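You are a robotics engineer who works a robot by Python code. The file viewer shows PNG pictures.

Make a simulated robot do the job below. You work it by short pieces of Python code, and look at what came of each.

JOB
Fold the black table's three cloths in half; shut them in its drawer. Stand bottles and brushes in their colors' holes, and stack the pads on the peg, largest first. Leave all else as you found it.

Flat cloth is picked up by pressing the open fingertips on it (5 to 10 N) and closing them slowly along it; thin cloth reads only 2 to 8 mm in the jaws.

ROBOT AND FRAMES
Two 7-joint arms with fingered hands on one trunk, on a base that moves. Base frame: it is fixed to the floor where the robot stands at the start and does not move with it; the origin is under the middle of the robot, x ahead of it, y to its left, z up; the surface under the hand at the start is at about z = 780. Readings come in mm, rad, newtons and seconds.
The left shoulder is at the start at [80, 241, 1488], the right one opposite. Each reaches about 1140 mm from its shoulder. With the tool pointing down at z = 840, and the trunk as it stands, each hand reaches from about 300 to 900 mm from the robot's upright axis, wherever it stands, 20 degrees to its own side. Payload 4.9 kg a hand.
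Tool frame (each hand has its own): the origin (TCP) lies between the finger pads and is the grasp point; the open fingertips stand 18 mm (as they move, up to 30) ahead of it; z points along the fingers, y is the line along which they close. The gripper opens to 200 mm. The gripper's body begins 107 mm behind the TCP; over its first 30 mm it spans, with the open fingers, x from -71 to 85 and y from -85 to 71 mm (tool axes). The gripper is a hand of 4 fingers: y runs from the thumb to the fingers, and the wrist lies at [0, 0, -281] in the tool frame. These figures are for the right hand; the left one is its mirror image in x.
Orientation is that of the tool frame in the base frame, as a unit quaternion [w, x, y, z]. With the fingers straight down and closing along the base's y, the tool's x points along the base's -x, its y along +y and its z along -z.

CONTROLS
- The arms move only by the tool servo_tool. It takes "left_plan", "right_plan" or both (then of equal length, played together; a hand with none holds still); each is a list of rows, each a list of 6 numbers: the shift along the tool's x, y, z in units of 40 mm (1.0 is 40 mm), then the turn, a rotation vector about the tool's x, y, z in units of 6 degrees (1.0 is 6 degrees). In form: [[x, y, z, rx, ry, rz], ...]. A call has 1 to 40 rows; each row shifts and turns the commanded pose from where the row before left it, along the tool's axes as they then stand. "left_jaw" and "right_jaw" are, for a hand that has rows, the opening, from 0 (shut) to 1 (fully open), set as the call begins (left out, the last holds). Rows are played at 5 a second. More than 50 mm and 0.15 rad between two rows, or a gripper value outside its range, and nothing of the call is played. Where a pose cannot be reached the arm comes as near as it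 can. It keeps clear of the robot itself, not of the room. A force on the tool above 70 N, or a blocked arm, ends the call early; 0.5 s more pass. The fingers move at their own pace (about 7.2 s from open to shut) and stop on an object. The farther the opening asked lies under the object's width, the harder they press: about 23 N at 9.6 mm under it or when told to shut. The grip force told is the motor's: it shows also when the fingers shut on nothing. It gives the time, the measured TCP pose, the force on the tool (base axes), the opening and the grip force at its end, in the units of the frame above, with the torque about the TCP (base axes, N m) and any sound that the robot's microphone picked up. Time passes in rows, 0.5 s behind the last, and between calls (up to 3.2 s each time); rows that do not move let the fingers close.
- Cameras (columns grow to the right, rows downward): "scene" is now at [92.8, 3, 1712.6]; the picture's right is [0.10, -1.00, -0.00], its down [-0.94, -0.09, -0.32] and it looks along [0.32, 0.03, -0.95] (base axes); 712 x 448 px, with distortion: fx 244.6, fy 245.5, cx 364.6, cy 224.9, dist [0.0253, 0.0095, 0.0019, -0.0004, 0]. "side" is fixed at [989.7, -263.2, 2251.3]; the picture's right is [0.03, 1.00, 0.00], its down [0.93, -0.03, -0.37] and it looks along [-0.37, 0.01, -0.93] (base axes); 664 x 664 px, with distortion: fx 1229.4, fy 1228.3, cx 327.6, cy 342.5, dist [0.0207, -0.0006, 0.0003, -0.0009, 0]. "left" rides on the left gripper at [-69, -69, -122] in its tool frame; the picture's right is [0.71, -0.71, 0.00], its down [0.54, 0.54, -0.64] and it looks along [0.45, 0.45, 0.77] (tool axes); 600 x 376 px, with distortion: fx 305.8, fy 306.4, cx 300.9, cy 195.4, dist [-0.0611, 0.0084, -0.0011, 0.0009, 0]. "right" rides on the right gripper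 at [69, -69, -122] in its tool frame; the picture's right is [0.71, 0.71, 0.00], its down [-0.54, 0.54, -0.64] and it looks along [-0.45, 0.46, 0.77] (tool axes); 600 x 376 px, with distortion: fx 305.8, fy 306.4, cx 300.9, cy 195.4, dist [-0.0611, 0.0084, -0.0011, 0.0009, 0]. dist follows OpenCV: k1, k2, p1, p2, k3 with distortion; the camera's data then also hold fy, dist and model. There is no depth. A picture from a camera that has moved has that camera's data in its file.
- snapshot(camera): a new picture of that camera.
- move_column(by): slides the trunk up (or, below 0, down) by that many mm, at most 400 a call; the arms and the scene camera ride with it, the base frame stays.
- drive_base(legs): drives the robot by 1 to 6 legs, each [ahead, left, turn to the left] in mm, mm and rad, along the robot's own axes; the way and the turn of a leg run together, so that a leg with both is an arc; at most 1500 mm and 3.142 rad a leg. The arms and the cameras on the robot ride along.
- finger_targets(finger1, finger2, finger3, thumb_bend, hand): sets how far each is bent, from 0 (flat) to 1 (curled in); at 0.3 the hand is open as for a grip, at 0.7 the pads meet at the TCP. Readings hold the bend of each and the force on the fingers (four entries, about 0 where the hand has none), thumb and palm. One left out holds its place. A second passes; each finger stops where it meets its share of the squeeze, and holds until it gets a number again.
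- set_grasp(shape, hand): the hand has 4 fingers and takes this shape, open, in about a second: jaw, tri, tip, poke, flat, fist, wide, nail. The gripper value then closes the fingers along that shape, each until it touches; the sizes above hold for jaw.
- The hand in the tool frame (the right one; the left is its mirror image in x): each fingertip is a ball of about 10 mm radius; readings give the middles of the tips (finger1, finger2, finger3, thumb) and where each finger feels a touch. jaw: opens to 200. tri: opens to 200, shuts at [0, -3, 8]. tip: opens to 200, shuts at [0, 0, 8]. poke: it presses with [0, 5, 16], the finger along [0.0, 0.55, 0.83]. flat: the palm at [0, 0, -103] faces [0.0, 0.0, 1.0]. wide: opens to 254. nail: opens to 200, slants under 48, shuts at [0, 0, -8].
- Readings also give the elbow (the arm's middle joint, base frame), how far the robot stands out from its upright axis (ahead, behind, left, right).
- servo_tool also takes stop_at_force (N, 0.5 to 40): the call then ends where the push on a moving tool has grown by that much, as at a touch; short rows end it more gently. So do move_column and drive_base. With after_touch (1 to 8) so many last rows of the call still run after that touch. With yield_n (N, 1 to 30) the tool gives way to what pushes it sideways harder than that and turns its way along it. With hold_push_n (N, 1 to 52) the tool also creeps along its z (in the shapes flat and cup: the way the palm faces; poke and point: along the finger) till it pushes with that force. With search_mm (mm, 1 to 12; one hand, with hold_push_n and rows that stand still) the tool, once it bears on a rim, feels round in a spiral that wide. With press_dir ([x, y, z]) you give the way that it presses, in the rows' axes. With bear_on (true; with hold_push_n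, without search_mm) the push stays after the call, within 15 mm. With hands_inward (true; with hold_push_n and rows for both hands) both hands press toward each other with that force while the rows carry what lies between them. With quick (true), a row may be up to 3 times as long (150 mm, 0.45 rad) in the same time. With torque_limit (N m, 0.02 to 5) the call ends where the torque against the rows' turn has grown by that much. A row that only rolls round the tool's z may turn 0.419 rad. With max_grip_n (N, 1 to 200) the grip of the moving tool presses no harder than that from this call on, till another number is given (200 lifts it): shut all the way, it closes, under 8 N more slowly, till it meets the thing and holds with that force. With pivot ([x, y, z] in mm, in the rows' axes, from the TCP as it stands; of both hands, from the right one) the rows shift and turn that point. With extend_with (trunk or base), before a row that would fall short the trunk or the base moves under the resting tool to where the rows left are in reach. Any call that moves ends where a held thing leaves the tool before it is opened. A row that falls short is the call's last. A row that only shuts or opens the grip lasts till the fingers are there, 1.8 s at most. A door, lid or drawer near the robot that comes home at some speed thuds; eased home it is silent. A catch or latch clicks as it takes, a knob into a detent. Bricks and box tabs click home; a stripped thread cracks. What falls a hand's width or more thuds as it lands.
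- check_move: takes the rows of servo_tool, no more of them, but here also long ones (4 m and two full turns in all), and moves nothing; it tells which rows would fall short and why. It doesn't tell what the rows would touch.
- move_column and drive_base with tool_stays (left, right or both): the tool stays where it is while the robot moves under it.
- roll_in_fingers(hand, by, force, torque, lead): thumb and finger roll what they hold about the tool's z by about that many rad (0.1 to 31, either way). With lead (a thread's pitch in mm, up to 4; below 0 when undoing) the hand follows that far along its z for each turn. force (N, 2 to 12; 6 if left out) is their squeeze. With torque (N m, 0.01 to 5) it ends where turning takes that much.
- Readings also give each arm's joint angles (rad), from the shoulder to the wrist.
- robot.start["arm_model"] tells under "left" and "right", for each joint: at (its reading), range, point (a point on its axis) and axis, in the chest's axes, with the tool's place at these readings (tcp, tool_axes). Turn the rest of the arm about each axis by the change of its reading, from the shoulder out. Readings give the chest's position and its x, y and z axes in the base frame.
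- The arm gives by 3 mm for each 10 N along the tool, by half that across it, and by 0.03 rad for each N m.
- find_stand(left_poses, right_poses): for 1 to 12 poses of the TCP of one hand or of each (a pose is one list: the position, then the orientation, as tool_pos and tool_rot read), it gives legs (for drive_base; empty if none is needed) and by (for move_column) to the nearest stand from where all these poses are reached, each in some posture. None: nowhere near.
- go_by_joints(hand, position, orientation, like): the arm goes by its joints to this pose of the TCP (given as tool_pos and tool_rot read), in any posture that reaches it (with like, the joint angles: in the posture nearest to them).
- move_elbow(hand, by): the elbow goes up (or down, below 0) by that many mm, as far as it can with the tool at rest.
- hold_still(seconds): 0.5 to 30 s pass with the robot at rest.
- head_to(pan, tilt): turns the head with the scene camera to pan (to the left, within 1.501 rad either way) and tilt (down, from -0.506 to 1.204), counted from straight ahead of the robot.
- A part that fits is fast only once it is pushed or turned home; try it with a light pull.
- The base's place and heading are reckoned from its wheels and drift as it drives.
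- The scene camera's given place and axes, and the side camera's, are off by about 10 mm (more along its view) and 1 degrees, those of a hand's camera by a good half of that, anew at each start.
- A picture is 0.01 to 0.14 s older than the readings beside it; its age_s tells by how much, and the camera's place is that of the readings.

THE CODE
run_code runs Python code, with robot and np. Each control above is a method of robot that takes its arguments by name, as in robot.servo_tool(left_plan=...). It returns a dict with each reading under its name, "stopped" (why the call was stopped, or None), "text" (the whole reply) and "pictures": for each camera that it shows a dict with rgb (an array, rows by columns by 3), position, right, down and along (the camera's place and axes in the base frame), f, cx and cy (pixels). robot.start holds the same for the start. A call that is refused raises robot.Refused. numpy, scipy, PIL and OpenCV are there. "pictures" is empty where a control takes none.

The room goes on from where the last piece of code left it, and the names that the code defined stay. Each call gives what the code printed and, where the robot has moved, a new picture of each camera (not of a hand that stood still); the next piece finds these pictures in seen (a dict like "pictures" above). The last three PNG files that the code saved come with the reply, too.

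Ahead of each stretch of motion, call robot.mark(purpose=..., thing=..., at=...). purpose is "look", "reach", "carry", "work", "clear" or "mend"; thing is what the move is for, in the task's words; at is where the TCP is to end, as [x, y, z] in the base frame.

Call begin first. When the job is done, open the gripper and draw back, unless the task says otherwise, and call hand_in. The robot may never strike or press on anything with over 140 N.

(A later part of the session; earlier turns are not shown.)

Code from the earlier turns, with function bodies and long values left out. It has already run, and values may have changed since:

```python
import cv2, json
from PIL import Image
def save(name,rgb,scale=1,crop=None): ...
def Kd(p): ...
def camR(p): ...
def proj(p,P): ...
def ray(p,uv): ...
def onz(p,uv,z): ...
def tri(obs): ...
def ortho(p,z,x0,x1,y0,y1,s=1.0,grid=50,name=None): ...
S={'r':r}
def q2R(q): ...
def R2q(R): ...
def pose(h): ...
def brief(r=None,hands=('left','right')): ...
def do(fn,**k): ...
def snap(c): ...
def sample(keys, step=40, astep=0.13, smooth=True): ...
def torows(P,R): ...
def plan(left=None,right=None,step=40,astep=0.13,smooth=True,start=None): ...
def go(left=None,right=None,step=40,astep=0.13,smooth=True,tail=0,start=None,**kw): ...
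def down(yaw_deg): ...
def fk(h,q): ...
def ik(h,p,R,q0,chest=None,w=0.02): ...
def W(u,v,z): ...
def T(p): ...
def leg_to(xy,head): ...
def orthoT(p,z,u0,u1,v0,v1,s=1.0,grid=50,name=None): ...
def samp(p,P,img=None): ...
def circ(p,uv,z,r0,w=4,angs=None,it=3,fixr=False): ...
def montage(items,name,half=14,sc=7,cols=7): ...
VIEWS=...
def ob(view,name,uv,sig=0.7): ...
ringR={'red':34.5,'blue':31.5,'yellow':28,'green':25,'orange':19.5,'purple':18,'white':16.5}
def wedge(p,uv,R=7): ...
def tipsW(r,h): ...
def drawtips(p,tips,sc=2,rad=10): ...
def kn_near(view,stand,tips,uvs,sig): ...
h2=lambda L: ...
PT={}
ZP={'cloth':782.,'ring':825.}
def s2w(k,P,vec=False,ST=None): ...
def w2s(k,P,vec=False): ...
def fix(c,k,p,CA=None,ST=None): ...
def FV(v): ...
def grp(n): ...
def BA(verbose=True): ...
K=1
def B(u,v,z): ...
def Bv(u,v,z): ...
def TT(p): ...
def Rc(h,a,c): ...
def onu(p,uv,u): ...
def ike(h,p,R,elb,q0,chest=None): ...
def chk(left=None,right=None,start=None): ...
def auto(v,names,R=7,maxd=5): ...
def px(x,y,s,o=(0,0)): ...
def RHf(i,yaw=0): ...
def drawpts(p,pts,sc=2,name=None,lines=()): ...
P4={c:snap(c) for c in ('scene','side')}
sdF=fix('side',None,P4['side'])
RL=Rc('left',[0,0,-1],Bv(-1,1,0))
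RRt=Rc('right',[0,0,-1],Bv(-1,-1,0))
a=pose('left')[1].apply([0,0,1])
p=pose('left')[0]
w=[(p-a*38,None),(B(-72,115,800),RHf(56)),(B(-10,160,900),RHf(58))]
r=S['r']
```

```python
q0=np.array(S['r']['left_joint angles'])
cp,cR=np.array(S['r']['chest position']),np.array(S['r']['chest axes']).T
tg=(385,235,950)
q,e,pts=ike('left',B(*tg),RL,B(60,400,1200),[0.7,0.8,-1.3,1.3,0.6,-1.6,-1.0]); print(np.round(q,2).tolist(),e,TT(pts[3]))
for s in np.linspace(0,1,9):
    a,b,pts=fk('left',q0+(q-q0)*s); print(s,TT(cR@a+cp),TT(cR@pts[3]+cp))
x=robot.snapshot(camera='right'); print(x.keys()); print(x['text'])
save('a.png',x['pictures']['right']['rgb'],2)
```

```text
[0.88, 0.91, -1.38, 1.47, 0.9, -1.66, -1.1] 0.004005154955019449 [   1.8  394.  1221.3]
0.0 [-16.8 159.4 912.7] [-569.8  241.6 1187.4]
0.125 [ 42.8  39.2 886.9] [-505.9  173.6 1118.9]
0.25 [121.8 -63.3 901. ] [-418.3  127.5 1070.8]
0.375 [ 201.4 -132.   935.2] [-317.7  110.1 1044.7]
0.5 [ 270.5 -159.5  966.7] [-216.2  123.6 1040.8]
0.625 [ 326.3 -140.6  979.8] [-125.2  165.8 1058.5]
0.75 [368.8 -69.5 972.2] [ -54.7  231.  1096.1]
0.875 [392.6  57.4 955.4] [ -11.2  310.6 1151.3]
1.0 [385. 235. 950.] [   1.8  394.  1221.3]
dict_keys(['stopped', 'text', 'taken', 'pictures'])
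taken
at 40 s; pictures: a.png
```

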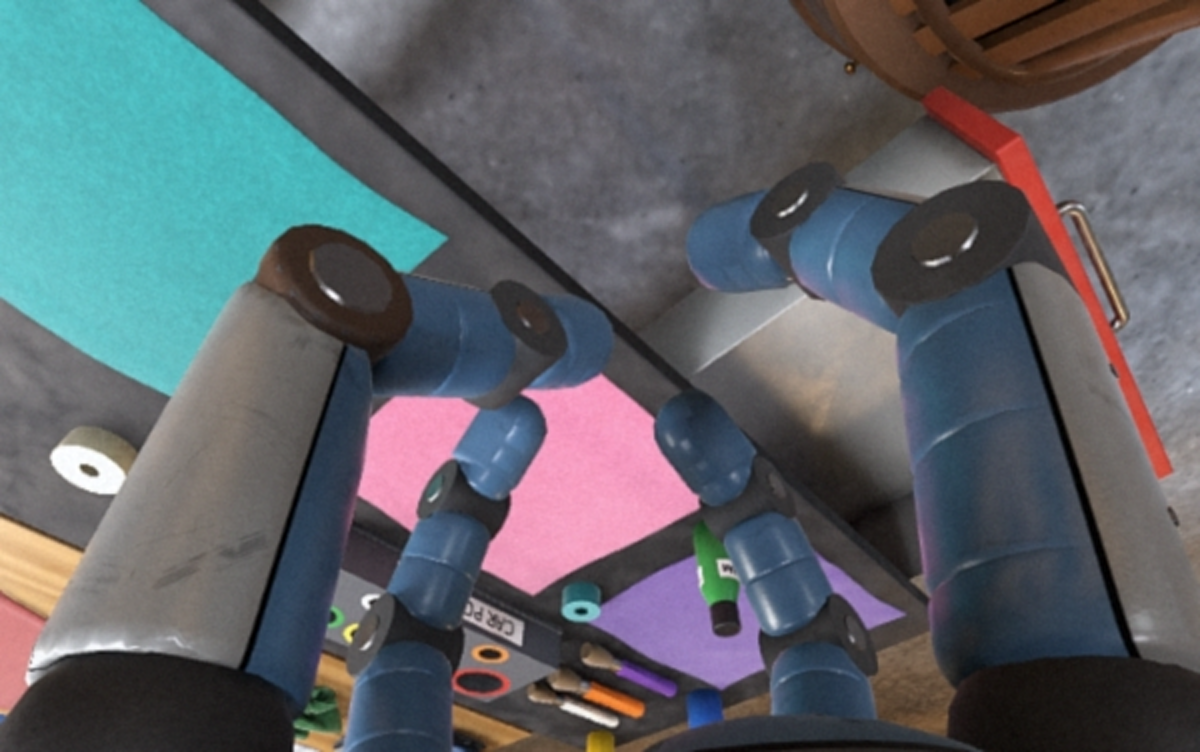

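```python
robot.mark(purpose="reach",thing="purple cloth",at=B(416,235,800).tolist())
for tg in [(270,240,970),(230,240,980),(300,270,990)]:
    q,e,pts=ike('left',B(*tg),RL,B(-20,400,1200),[0.9,0.9,-1.4,1.7,0.9,-1.6,-1.0]); print(np.round(q,2).tolist(),round(e),TT(pts[3]))
    try:
        do('go_by_joints',hand='left',position=B(*tg).tolist(),orientation=R2q(RL),like=q.tolist()); brief(); break
    except robot.Refused as ex: print('refused',ex)
r=S['r']; print(r['right_bend'],r['right_fingertips'],r['right_opening'],r['right_finger forces'],r['right_shape'])
save('a.png',snap('right')['rgb'],2)
```

```text
[1.17, 0.84, -1.54, 1.85, 0.87, -1.78, -1.0] 0 [ -91.8  434.4 1191.8]
t 48.1 stopped: None base [-340.0, -16.5, -0.24] chest z 1488.9
  left pos [322.3, 159.9, 970.0] q [-0.001, 0.991, -0.132, -0.002] F [2.2, -0.5, 0.2] open 41.5 grip 0.0 ff [0.0, 0.0, 0.0, 0.0, 0.0, 0.0]
     joints [1.185, 0.829, -1.539, 1.873, 0.855, -1.794, -1.004] elbow [20.0, 442.0, 1188.0]
  right pos [61.0, -379.9, 1011.7] q [-0.001, 0.121, 0.993, 0.0] F [-1.3, -1.5, 0.4] open 65.2 grip 0.0 ff [0.0, 0.0, 0.0, 0.0, 0.0, 0.0]
     joints [1.272, 1.016, -1.824, 2.267, 0.988, -1.745, -0.555] elbow [-261.0, -641.0, 1244.0]
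[0.6, 0.86, 0.6, 1.0] [[34.7, -0.2, 8.2], [-0.4, -5.3, -30.9], [-35.4, 0.6, 7.5], [0.1, 34.8, -55.1]] 65.2 [0.0, 0.0, 0.0, 0.0, 0.0, 0.0] fingers
at 48 s; pictures: scene, right, left, side, a.png
```

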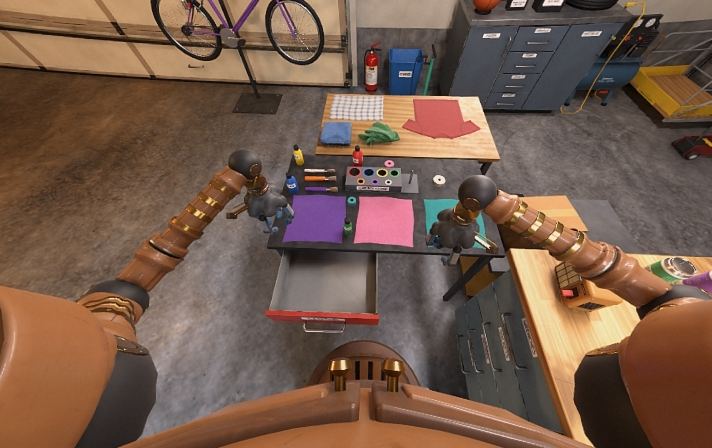

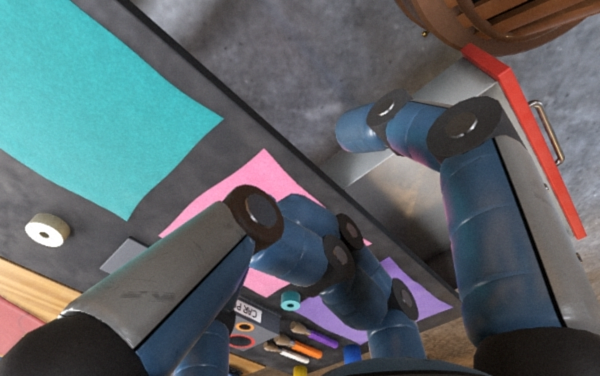

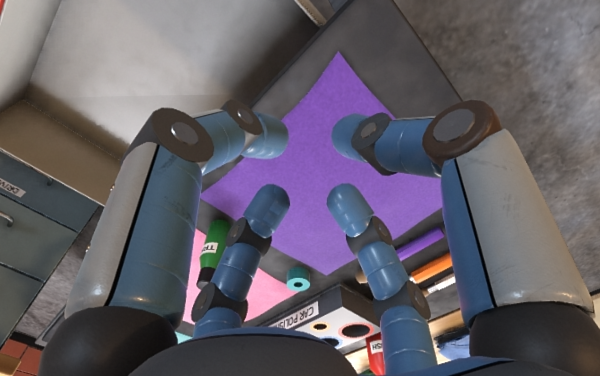

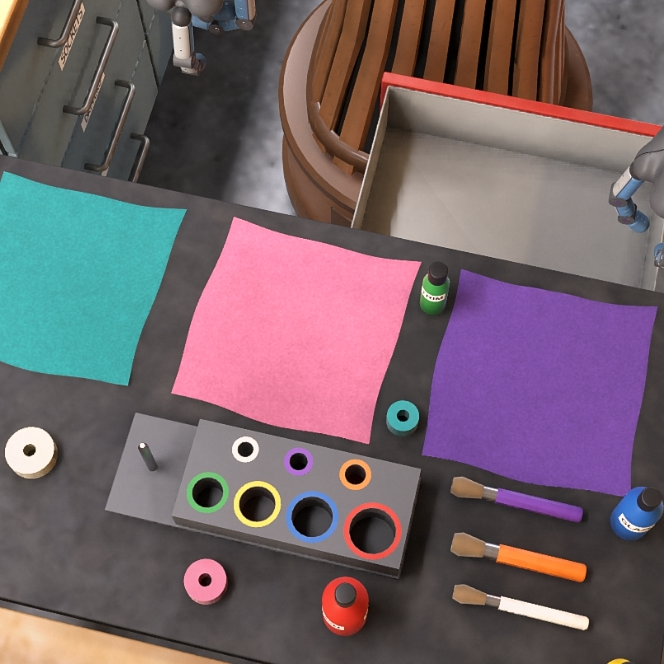

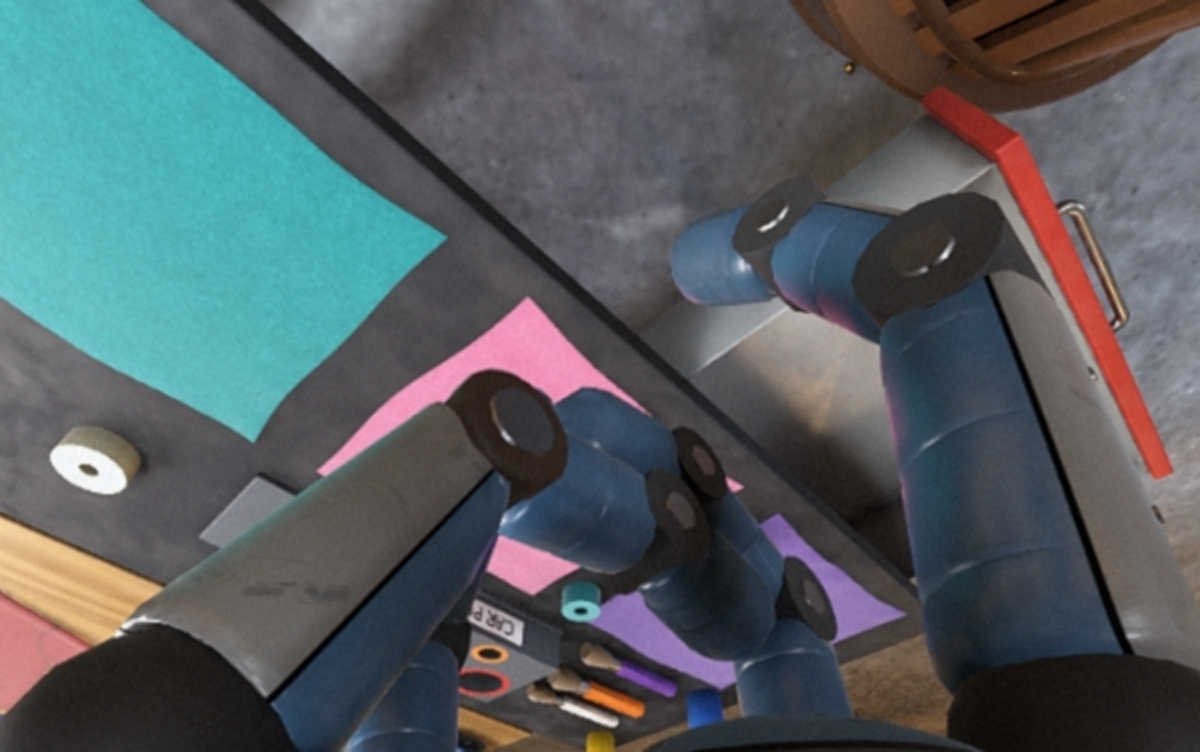

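```python
CMD={h:pose(h) for h in ('left','right')}
def sync(*hs):
    for h in hs or ('left','right'): CMD[h]=pose(h)
def mv(left=None,right=None,**kw):
    st_={h:CMD[h] for h in CMD}
    r=go(left,right,start=st_,**kw)
    for h,w in (('left',left),('right',right)):
        if w is None: continue
        if r['stopped']: sync(h); continue
        p,R=CMD[h]
        for a,b in w:
            p=np.array(a,float) if a is not None else p; R=b if b is not None else R
        CMD[h]=(p,R)
    return r
def where():
    r=S['r']; print('t',r['t'],'stopped:',r['stopped'],'chest z',r['chest position'][2])
    for h in ('left','right'):
        p,R=pose(h); print(' ',h,'at',TT(p),'cmd',TT(CMD[h][0]),'rot err %.1f'%np.degrees((R*CMD[h][1].inv()).magnitude()),'F',T(r[h+'_ft_force']),'open',r[h+'_opening'],'grip',r[h+'_gripper_force'],'ff',r[h+'_finger forces'])
        print('      q',r[h+'_joint angles'],'elbow',TT(r[h+'_elbow']))
    for l in r['text'].split('\n'):
        if ':' not in l or any(w in l.lower() for w in ('sound','heard','short','touch','thud','click')): print('  !',l)
robot.mark(purpose="reach",thing="purple cloth",at=B(419,232,800).tolist())
do('finger_targets',hand='left',finger2=1.0,thumb_bend=1.0,finger1=0.6,finger3=0.6)
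wl=[(B(330,238,960),RL),(B(418.5,232,935),RL)]; wr=[(B(290,-70,975),RRt),(B(419.5,49,935),RRt)]
print(chk(left=wl+[(B(418.5,232,800),RL)],right=wr+[(B(419.5,49,800),RRt)]))
```

```text
every row is in reach
left fingertips at the last pose, as now bent (base frame): [[430.0, 121.0, 793.0], [458.0, 95.0, 799.0], [496.0, 103.0, 793.0], [462.0, 107.0, 811.0]]
right fingertips at the last pose, as now bent (base frame): [[382.0, -56.0, 792.0], [414.0, -71.0, 831.0], [449.0, -74.0, 793.0], [425.0, -31.0, 856.0]]
at 49 s; pictures: scene, left, side
```

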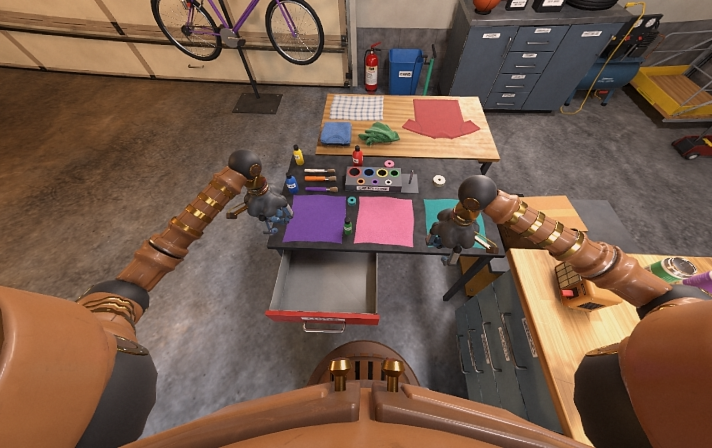

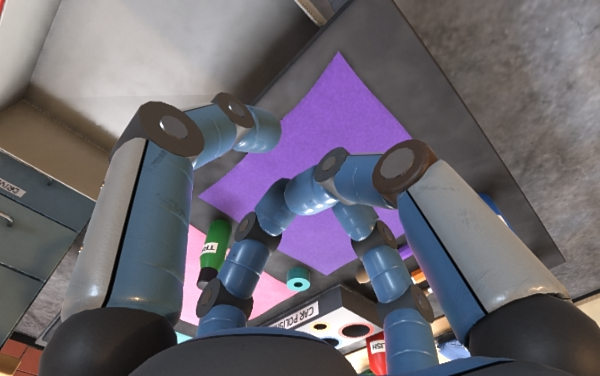

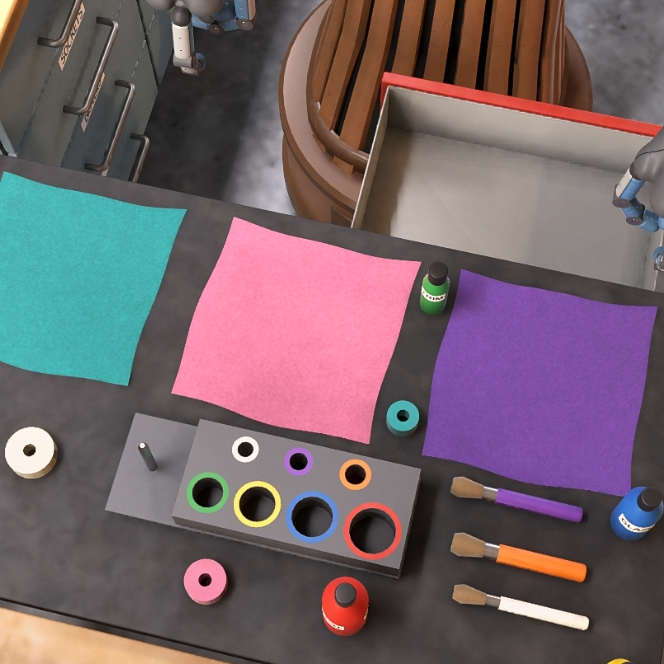

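```python
mv(left=wl,right=wr); where()
r=S['r']; print(r['left_bend'],r['left_fingertips'],r['right_bend'],r['right_fingertips'])
do('move_column',by=-80); sync(); where()
```

```text
t 52.8 stopped: None chest z 1489.1
  left at [417.5 231.3 935.5] cmd [418.5 232.  935. ] rot err 0.4 F [-0.2  1.3  0.2] open 64.1 grip 0.0 ff [0.0, 0.1, 0.0, 0.0, 0.1, 0.0]
      q [0.81, 0.929, -1.36, 1.368, 0.895, -1.609, -1.129] elbow [  23.5  378.5 1228. ]
  right at [418.8  49.6 935.4] cmd [419.5  49.  935. ] rot err 0.2 F [ 0.3 -0.2  1.1] open 65.5 grip 0.0 ff [0.1, 0.0, 0.0, 0.1, 0.1, 0.1]
      q [-0.051, 1.084, -1.342, 0.939, 1.045, -1.449, -0.581] elbow [ 158.6 -274.  1288. ]
[0.6, 0.85, 0.6, 1.0] [[-33.9, -0.5, 8.4], [-0.2, -5.4, -30.5], [34.6, -0.1, 7.3], [0.5, 34.6, -53.7]] [0.6, 0.86, 0.6, 1.0] [[34.7, -0.2, 8.2], [0.0, -5.9, -31.6], [-35.4, 0.6, 7.5], [0.1, 34.8, -55.1]]
t 54.4 stopped: None chest z 1409.7
  left at [417.6 231.7 856.1] cmd [417.6 231.7 856.1] rot err 0.0 F [1.1 0.  0.9] open 64.7 grip 0.0 ff [0.0, 0.1, 0.0, 0.0, 0.0, 0.0]
      q [0.812, 0.937, -1.372, 1.368, 0.906, -1.6, -1.124] elbow [  24.9  381.  1151. ]
  right at [418.9  50.1 856. ] cmd [418.9  50.1 856. ] rot err 0.0 F [ 0.7 -1.6  0.5] open 65.8 grip 0.0 ff [0.0, 0.0, 0.0, 0.0, 0.1, 0.0]
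      q [-0.051, 1.089, -1.353, 0.935, 1.056, -1.443, -0.579] elbow [ 159.6 -273.8 1211. ]
at 54 s; pictures: scene, right, left, side
```

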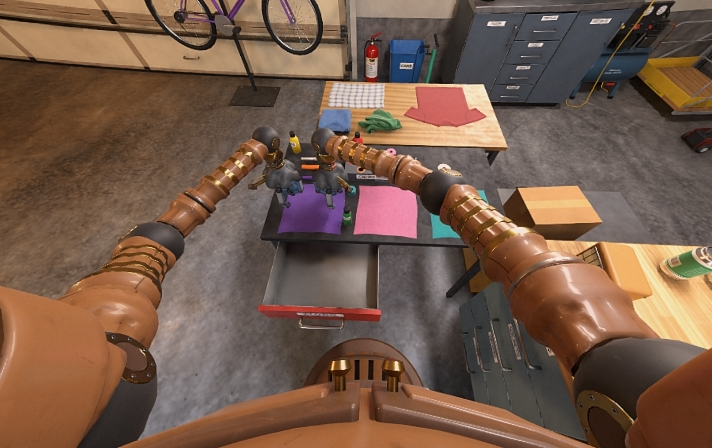

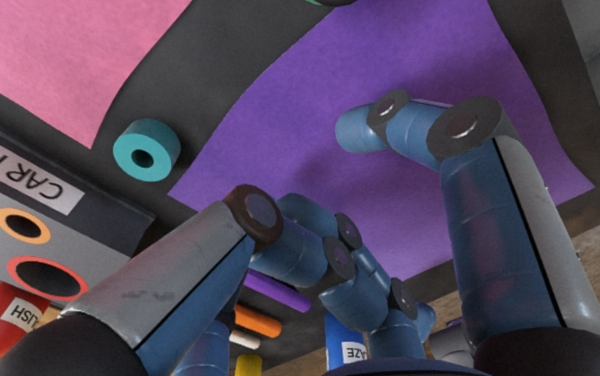

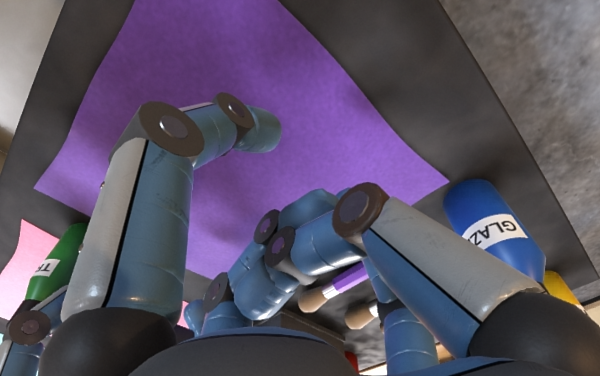

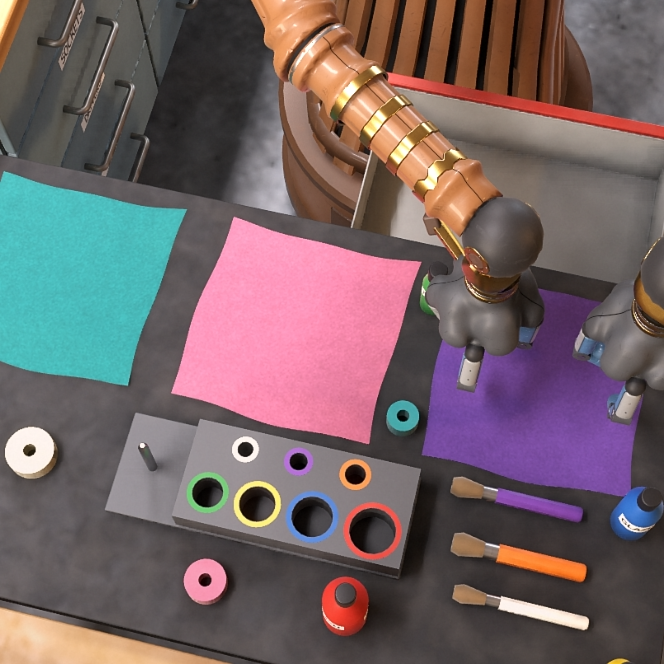

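```python
P5={c:snap(c) for c in ('left','right')}
VIEWS['l5']=('left',1,P5['left']); VIEWS['r5']=('right',1,P5['right'])
ob('sc2','pu_fl',px(267,479,8,(260,135)),.6); PT['pu_fl']=W(550,277,782)
auto('l5',['pu_nr','pu_fl','pi_nl'],7,6); auto('r5',['pu_fr','pi_fl','pu_nl'],7,6)
def autoring(v,names,maxe=0.4):
    for n in names:
        p=FV(v); uv=proj(p,PT['ring_'+n])[0]; c,rr,e=circ(p,uv,ZP['ring'],ringR[n]-6.3,w=3); print(v,n,uv,c,round(rr,1),round(e,2))
        if e<maxe: ob(v,'ring_'+n,c,0.4)
autoring('r5',['red','orange'])
BA()
for n in ('pu_nr','pu_nl','pu_fr','pu_fl','pi_nl','pi_nr','pi_fl','pi_fr','cap_green'): print(n,T(PT[n]))
orthoT(FV('side1'),782,250,600,-660,320,1.5,name='a.png');
```

```text
l5 pu_nr [ 28.5 188.5] [ 32.7 187.8]
l5 pu_fl [452.3 180.5] [449.7 181.2]
l5 pi_nl [ 17.4 219.1] [ 21.3 218.3]
r5 pu_fr [165.5 194.1] [166.4 194.1]
r5 pi_fl [ 88.1 148.5] [ 89.9 149.1]
r5 pu_nl [595.  185.9] [594.8 186.6]
r5 red [ 47.  279.9] [ 48.4 279.6] 26.8 0.21
r5 orange [ 21.1 226.2] [ 23.1 226.2] 12.2 0.12
l0 rms 0.17 []
sc1 rms 0.30 []
sc2 rms 0.22 []
l5 rms 0.11 []
side1 rms 0.15 []
side1 known rms 1.12
sc0 rms 0.24 []
l1 rms 1.01 []
l1 known rms 2.08
l2 rms 0.39 []
r1 rms 0.37 []
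r1 known rms 1.10
r0 rms 0.12 []
r5 rms 0.13 []
{'scene': array([-1.1,  1.8, -5.7,  5.6,  2.1, 10.1]), 'side': array([  7.2, -14.9,   1.6,  -2.6,   4.8, -10. ]), 'left': array([-3.7,  3.8, -7.4,  5.6,  2.6, -8.6]), 'right': array([-0.2,  0.6, -1.6,  3.7,  1.6, -5. ])}
{0: array([0., 0., 0.]), 1: array([ 1.7, -0.9, -5.8])}
{'cloth': np.float64(781.3955729174689), 'ring': np.float64(829.9880663370092)}
pu_nr [288.  14. 782.]
pu_nl [282.3 274.4 782. ]
pu_fr [550.7  16.1 781.3]
pu_fl [548.8 275.1 781.5]
pi_nl [289.4 -38.9 781.6]
pi_nr [ 280.8 -299.3  781.1]
pi_fl [552.1 -50.3 781.2]
pi_fr [ 543.9 -311.1  780.9]
cap_green [345.2 -12.2 886.1]
at 54 s; pictures: a.png
```

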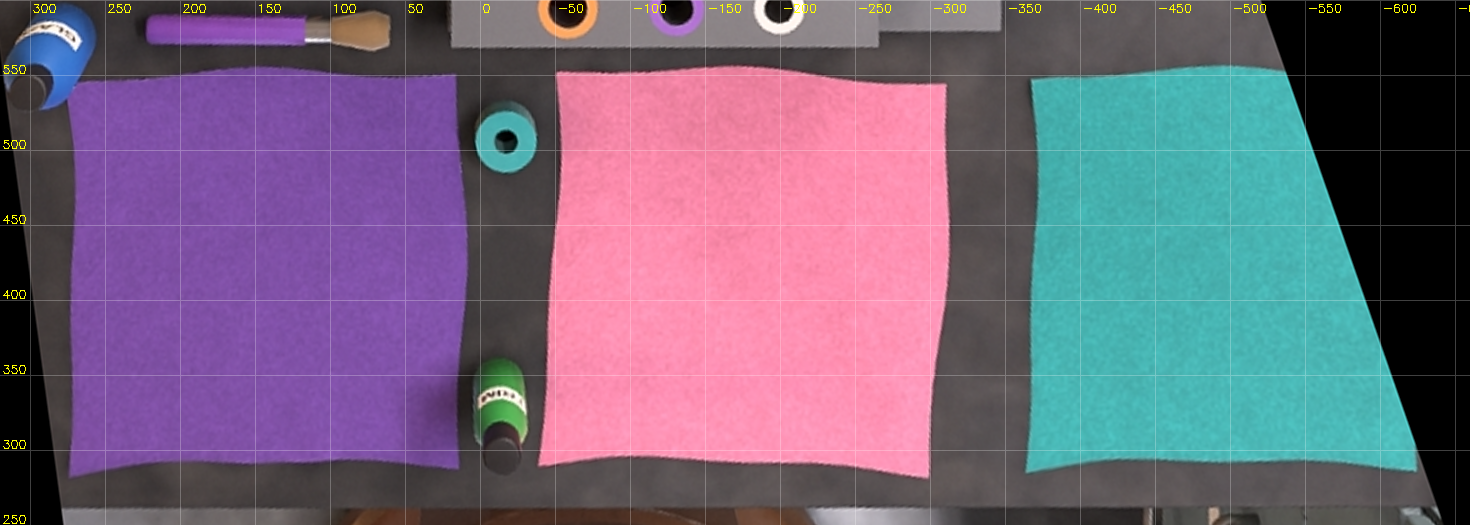

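```python
mv(left=[(B(419,232,805),RL)],right=[(B(420,49,805),RRt)],step=15); where()
r=do('servo_tool',left_plan=[[0]*6]*6,right_plan=[[0]*6]*6,hold_push_n=7); where(); print(r['text'][:400])
print(r['left_fingertips'],r['right_fingertips'])
```

```text
t 56.6 stopped: None chest z 1409.7
  left at [419.3 231.3 804.6] cmd [419. 232. 805.] rot err 0.4 F [0.6 1.4 1.5] open 65.0 grip 0.1 ff [0.0, 0.0, 0.0, 0.0, 0.1, 0.0]
      q [0.78, 0.894, -1.381, 1.265, 0.871, -1.518, -1.159] elbow [  22.9  363.3 1136. ]
  right at [420.4  47.3 804.6] cmd [420.  49. 805.] rot err 0.2 F [-0.4  0.7  0.6] open 65.8 grip 0.0 ff [0.1, 0.0, 0.0, 0.0, 0.0, 0.1]
      q [-0.106, 1.049, -1.34, 0.801, 1.037, -1.358, -0.642] elbow [ 146.5 -254.1 1195. ]
t 58.3 stopped: None chest z 1409.7
  left at [419.7 231.3 799.5] cmd [419. 232. 805.] rot err 0.3 F [1.4 2.2 4.4] open 65.2 grip 0.4 ff [0.2, 0.0, 0.0, 0.0, 0.0, 0.1]
      q [0.775, 0.89, -1.379, 1.251, 0.867, -1.508, -1.166] elbow [  23.4  361.4 1135. ]
  right at [420.2  47.4 799.4] cmd [420.  49. 805.] rot err 0.3 F [-2.1 -1.   6.3] open 65.5 grip 0.0 ff [0.1, 0.0, 0.1, 0.0, 0.0, 0.0]
      q [-0.12, 1.045, -1.333, 0.771, 1.04, -1.347, -0.658] elbow [ 144.9 -248.3 1194. ]
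t: 58.3
left_tool_pos: [464.4, 112.3, 799.5]
left_tool_rot: [0.001, 0.991, -0.132, 0.001]
left_ft_force: [1.9, 1.7, 4.4]
left_mean force: [1.52, 1.16, 2.63]
left_ft_torque: [-0.27, 0.2, -0.01]
left_opening: 65.2
left_gripper_force: 0.4
left_shape: fingers
left_bend: [0.6, 0.86, 0.6, 1.0]
left_finger forces: [0.2, 0.0, 0.0, 0.0, 0.0, 0.1]
left_fingertips: [[-35.2, -0.3, 8.3], [0.3, -6.7, -32.2], [3
[[-35.2, -0.3, 8.3], [0.3, -6.7, -32.2], [34.6, -0.1, 7.3], [0.5, 34.1, -54.9]] [[34.3, -0.7, 7.7], [0.1, -5.6, -31.3], [-34.1, 1.3, 6.6], [0.4, 35.3, -54.8]]
at 58 s; pictures: scene, right, left, side
```

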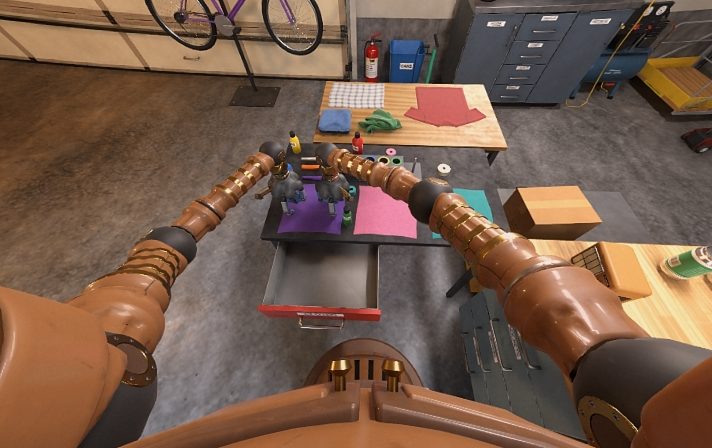

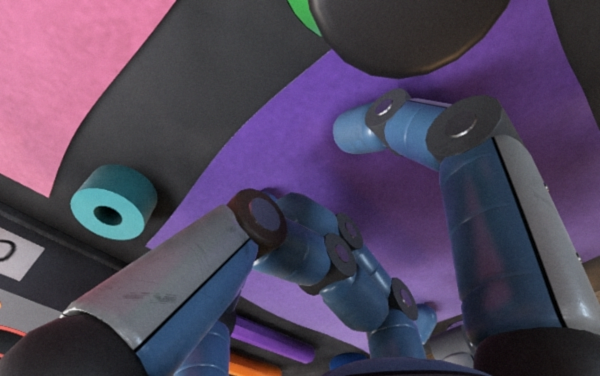

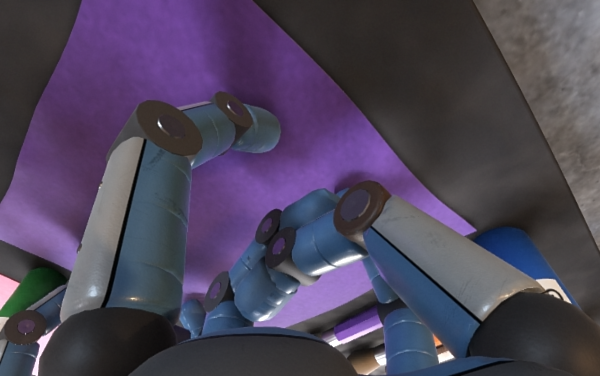

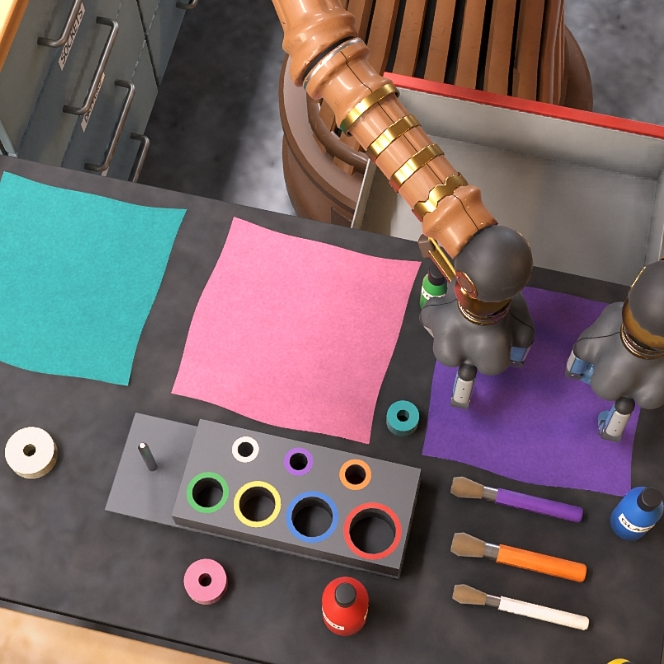

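```python
r=do('servo_tool',left_plan=[[0]*6]*6,right_plan=[[0]*6]*6,hold_push_n=8); where(); print(r['left_mean force'],r['right_mean force'])
print(r['left_fingertips'],r['right_fingertips'])
```

```text
t 60.0 stopped: None chest z 1409.7
  left at [419.9 231.5 799.2] cmd [419. 232. 805.] rot err 0.2 F [1.5 1.9 4.9] open 64.7 grip 0.1 ff [0.0, 0.0, 0.0, 0.0, 0.0, 0.0]
      q [0.773, 0.892, -1.379, 1.246, 0.869, -1.508, -1.168] elbow [  24.7  360.7 1135. ]
  right at [420.5  47.2 799.1] cmd [420.  49. 805.] rot err 0.4 F [-3.3 -1.1  8.4] open 65.5 grip 0.2 ff [0.0, 0.0, 0.1, 0.0, 0.1, 0.0]
      q [-0.124, 1.047, -1.33, 0.759, 1.044, -1.347, -0.665] elbow [ 144.3 -246.4 1195. ]
[1.39, 1.74, 7.74] [-2.99, -0.16, 7.78]
[[-36.0, 1.1, 7.9], [-0.2, -6.1, -31.0], [33.4, -0.1, 7.2], [-0.4, 34.9, -55.0]] [[34.6, -0.8, 7.8], [0.1, -5.6, -31.3], [-34.5, -0.3, 7.3], [0.4, 35.3, -54.8]]
at 60 s; pictures: scene, side
```

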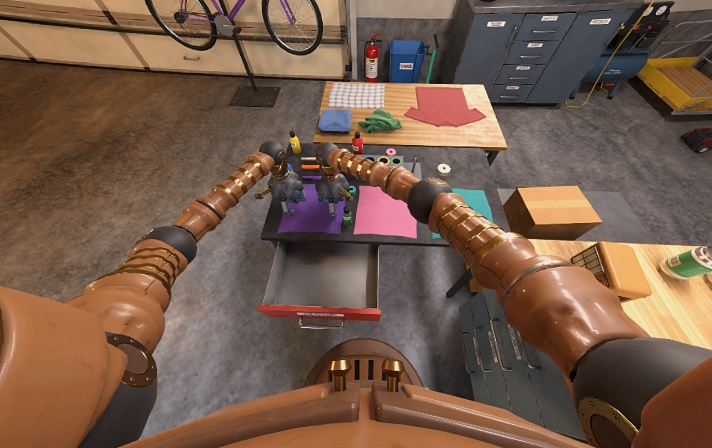

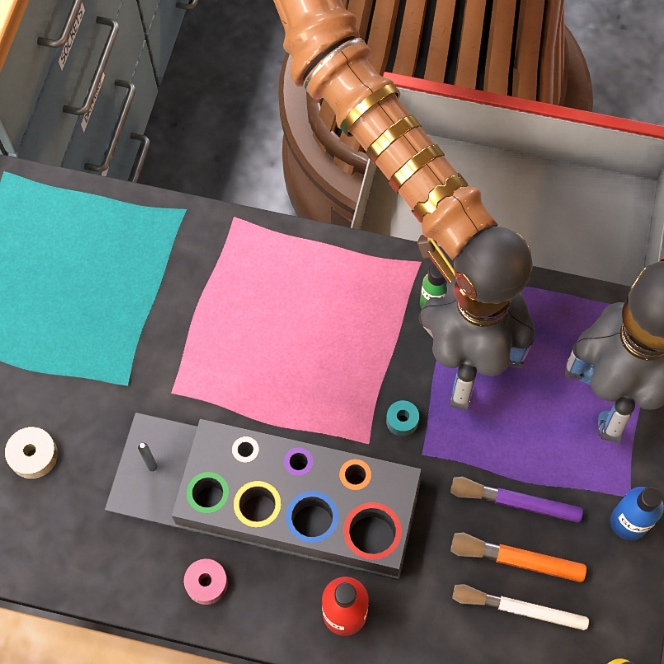

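```python
robot.mark(purpose="work",thing="purple cloth",at=B(419,232,799).tolist())
def tips():
    r=S['r']
    for h in ('left','right'): print(' ',h,r[h+'_bend'],r[h+'_fingertips'][0],r[h+'_fingertips'][2],'z',r[h+'_tool_pos'][2],'Fz',r[h+'_ft_force'][2],'grip',r[h+'_gripper_force'],r[h+'_finger forces'])
try:
    do('finger_targets',hand='both',finger1=0.66,finger3=0.66); print('both ok'); BOTH=True
except robot.Refused as ex:
    print('refused',ex); BOTH=False
    do('finger_targets',hand='left',finger1=0.63,finger3=0.63); tips()
    do('finger_targets',hand='right',finger1=0.66,finger3=0.66)
tips()
```

```text
refused name a hand and at least one of finger1, finger2, finger3, thumb_bend, and nothing else
  left [0.63, 0.87, 0.61, 1.0] [-27.0, -0.4, 8.4] [31.1, -0.3, 9.0] z 800.8 Fz 6.4 grip 0.1 [0.0, 0.0, 0.0, 0.1, 0.0, 0.0]
  right [0.6, 0.87, 0.6, 1.0] [35.2, 0.6, 7.7] [-34.5, -0.3, 7.3] z 799.2 Fz 8.0 grip 0.0 [0.0, 0.0, 0.1, 0.0, 0.1, 0.0]
  left [0.63, 0.86, 0.61, 1.0] [-27.0, -0.4, 8.4] [31.1, -0.3, 9.0] z 800.9 Fz 5.8 grip 0.0 [0.0, 0.0, 0.0, 0.0, 0.1, 0.0]
  right [0.61, 0.86, 0.66, 1.0] [30.8, -1.4, 10.2] [-19.9, 0.7, 8.8] z 802.1 Fz 14.3 grip 0.0 [0.0, 0.0, 0.0, 0.0, 0.0, 0.1]
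at 63 s; pictures: scene, side
```

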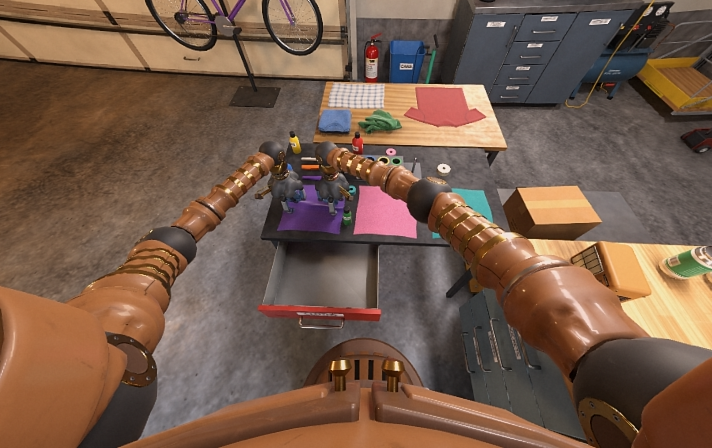

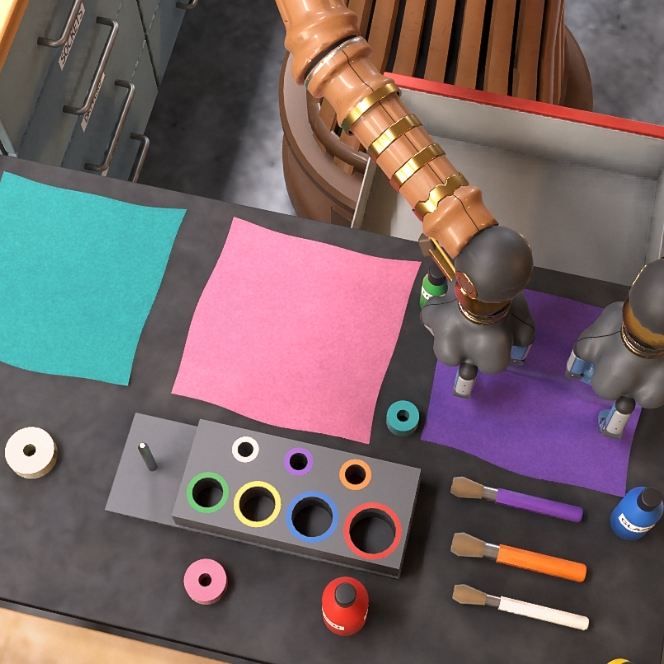

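```python
Image.fromarray(np.vstack([cv2.resize(snap(c)['rgb'],None,fx=2,fy=2,interpolation=cv2.INTER_CUBIC) for c in ('left','right')])).save('a.png')
print(S['r']['text'])
```

```text
t: 62.6
left_tool_pos: [465.6, 112.1, 800.9]
left_tool_rot: [0.002, 0.991, -0.132, 0.006]
left_ft_force: [5.2, 0.4, 5.8]
left_mean force: [5.34, 0.24, 5.92]
left_ft_torque: [-0.29, 0.12, 0.0]
left_opening: 62.6
left_gripper_force: 0.0
left_shape: fingers
left_bend: [0.63, 0.86, 0.61, 1.0]
left_finger forces: [0.0, 0.0, 0.0, 0.0, 0.1, 0.0]
left_fingertips: [[-27.0, -0.4, 8.4], [-0.8, -6.0, -32.1], [31.1, -0.3, 9.0], [0.0, 35.4, -54.6]]
left_joint angles: [0.777, 0.89, -1.379, 1.253, 0.864, -1.501, -1.166]
left_elbow: [117.0, 343.0, 1134.0]
right_tool_pos: [414.2, -64.2, 802.1]
right_tool_rot: [-0.009, 0.133, 0.991, 0.002]
right_ft_force: [-8.9, 1.0, 14.3]
right_mean force: [-6.16, 0.59, 12.39]
right_ft_torque: [0.25, 0.17, 0.13]
right_opening: 66.7
right_gripper_force: 0.0
right_shape: fingers
right_bend: [0.61, 0.86, 0.66, 1.0]
right_finger forces: [0.0, 0.0, 0.0, 0.0, 0.0, 0.1]
right_fingertips: [[30.8, -1.4, 10.2], [-0.3, -7.1, -30.6], [-19.9, 0.7, 8.8], [-0.1, 34.9, -55.6]]
right_joint angles: [-0.129, 1.051, -1.325, 0.752, 1.052, -1.356, -0.672]
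right_elbow: [73.0, -274.0, 1196.0]
trunk travel left (down, up): [-427.0, 413.0]
robot x, y, heading: [-340.0, -16.5, -0.24]
stands out: [840.0, 300.0, 550.0, 330.0]
chest position: [-337.0, -15.8, 1409.8]
chest axes: [[0.971, -0.2392, -0.0034], [0.2392, 0.971, -0.0014], [0.0037, 0.0005, 1.0]]
head pan, tilt: [0.0, 1.0]
at 63 s; pictures: a.png
```

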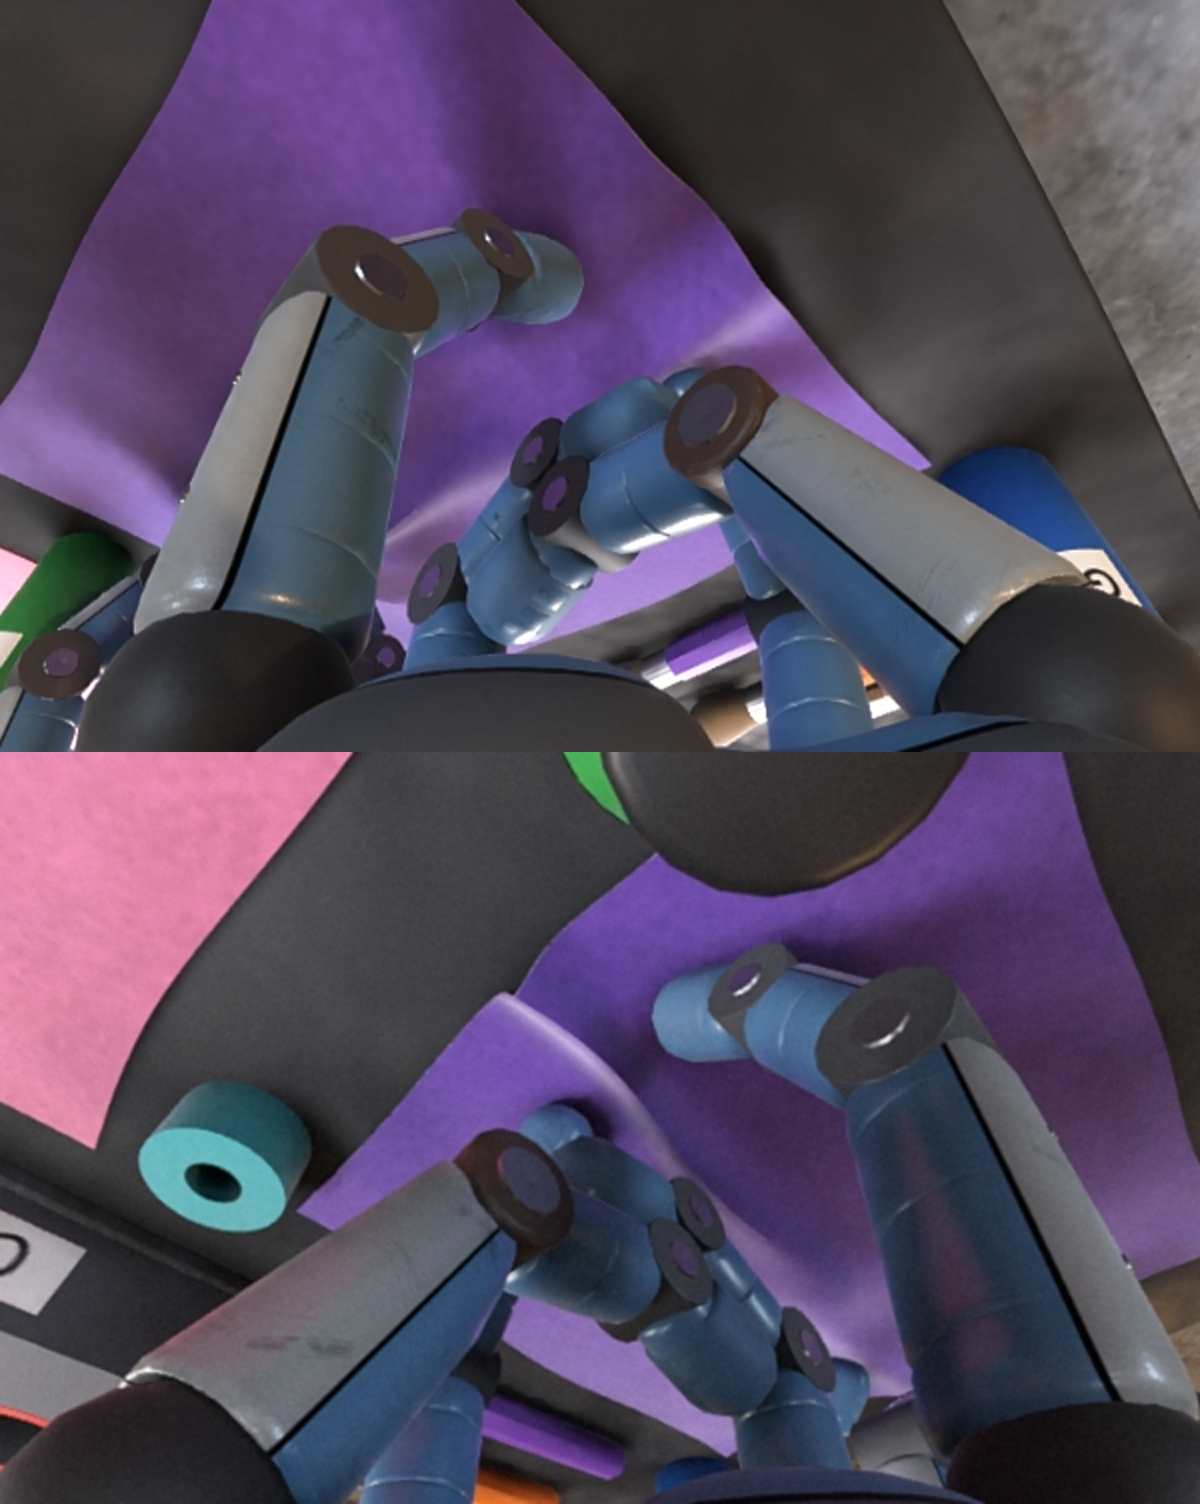

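```python
do('finger_targets',hand='left',finger1=0.69,finger3=0.69); tips()
do('finger_targets',hand='right',finger1=0.73,finger3=0.73); tips()
do('finger_targets',hand='left',finger1=0.73,finger3=0.73); tips()
def both(name='a.png'):
    Image.fromarray(np.vstack([cv2.resize(snap(c)['rgb'],None,fx=2,fy=2,interpolation=cv2.INTER_CUBIC) for c in ('left','right')])).save(name)
both()
```

```text
left [0.69, 0.87, 0.61, 1.0] [-12.8, 0.3, 7.7] [28.1, -1.0, 13.9] z 804.3 Fz 12.7 grip 0.1 [0.0, 0.0, 0.0, 0.1, 0.1, 0.0]
  right [0.61, 0.87, 0.66, 1.0] [29.7, -1.2, 11.0] [-19.9, -0.2, 8.3] z 802.2 Fz 13.7 grip 0.0 [0.0, 0.0, 0.1, 0.1, 0.0, 0.1]
  left [0.69, 0.86, 0.62, 1.0] [-12.8, 0.3, 7.7] [26.8, 1.4, 11.4] z 804.5 Fz 12.7 grip 0.0 [0.0, 0.0, 0.1, 0.1, 0.0, 0.1]
  right [0.61, 0.86, 0.73, 1.0] [28.9, -2.0, 11.9] [-3.9, 0.1, 3.6] z 803.6 Fz 16.7 grip 0.0 [0.0, 0.0, 0.0, 0.1, 0.1, 0.1]
  left [0.73, 0.87, 0.68, 1.0] [-3.7, -0.5, 4.1] [14.0, 0.3, 10.1] z 800.3 Fz 5.8 grip 0.1 [0.1, 0.0, 0.8, 0.0, 0.0, 0.0]
  right [0.61, 0.87, 0.73, 1.0] [28.9, -2.0, 11.9] [-3.9, 0.1, 3.6] z 803.5 Fz 16.6 grip 0.0 [0.1, 0.0, 0.0, 0.0, 0.1, 0.1]
at 67 s; pictures: scene, left, side, a.png
```

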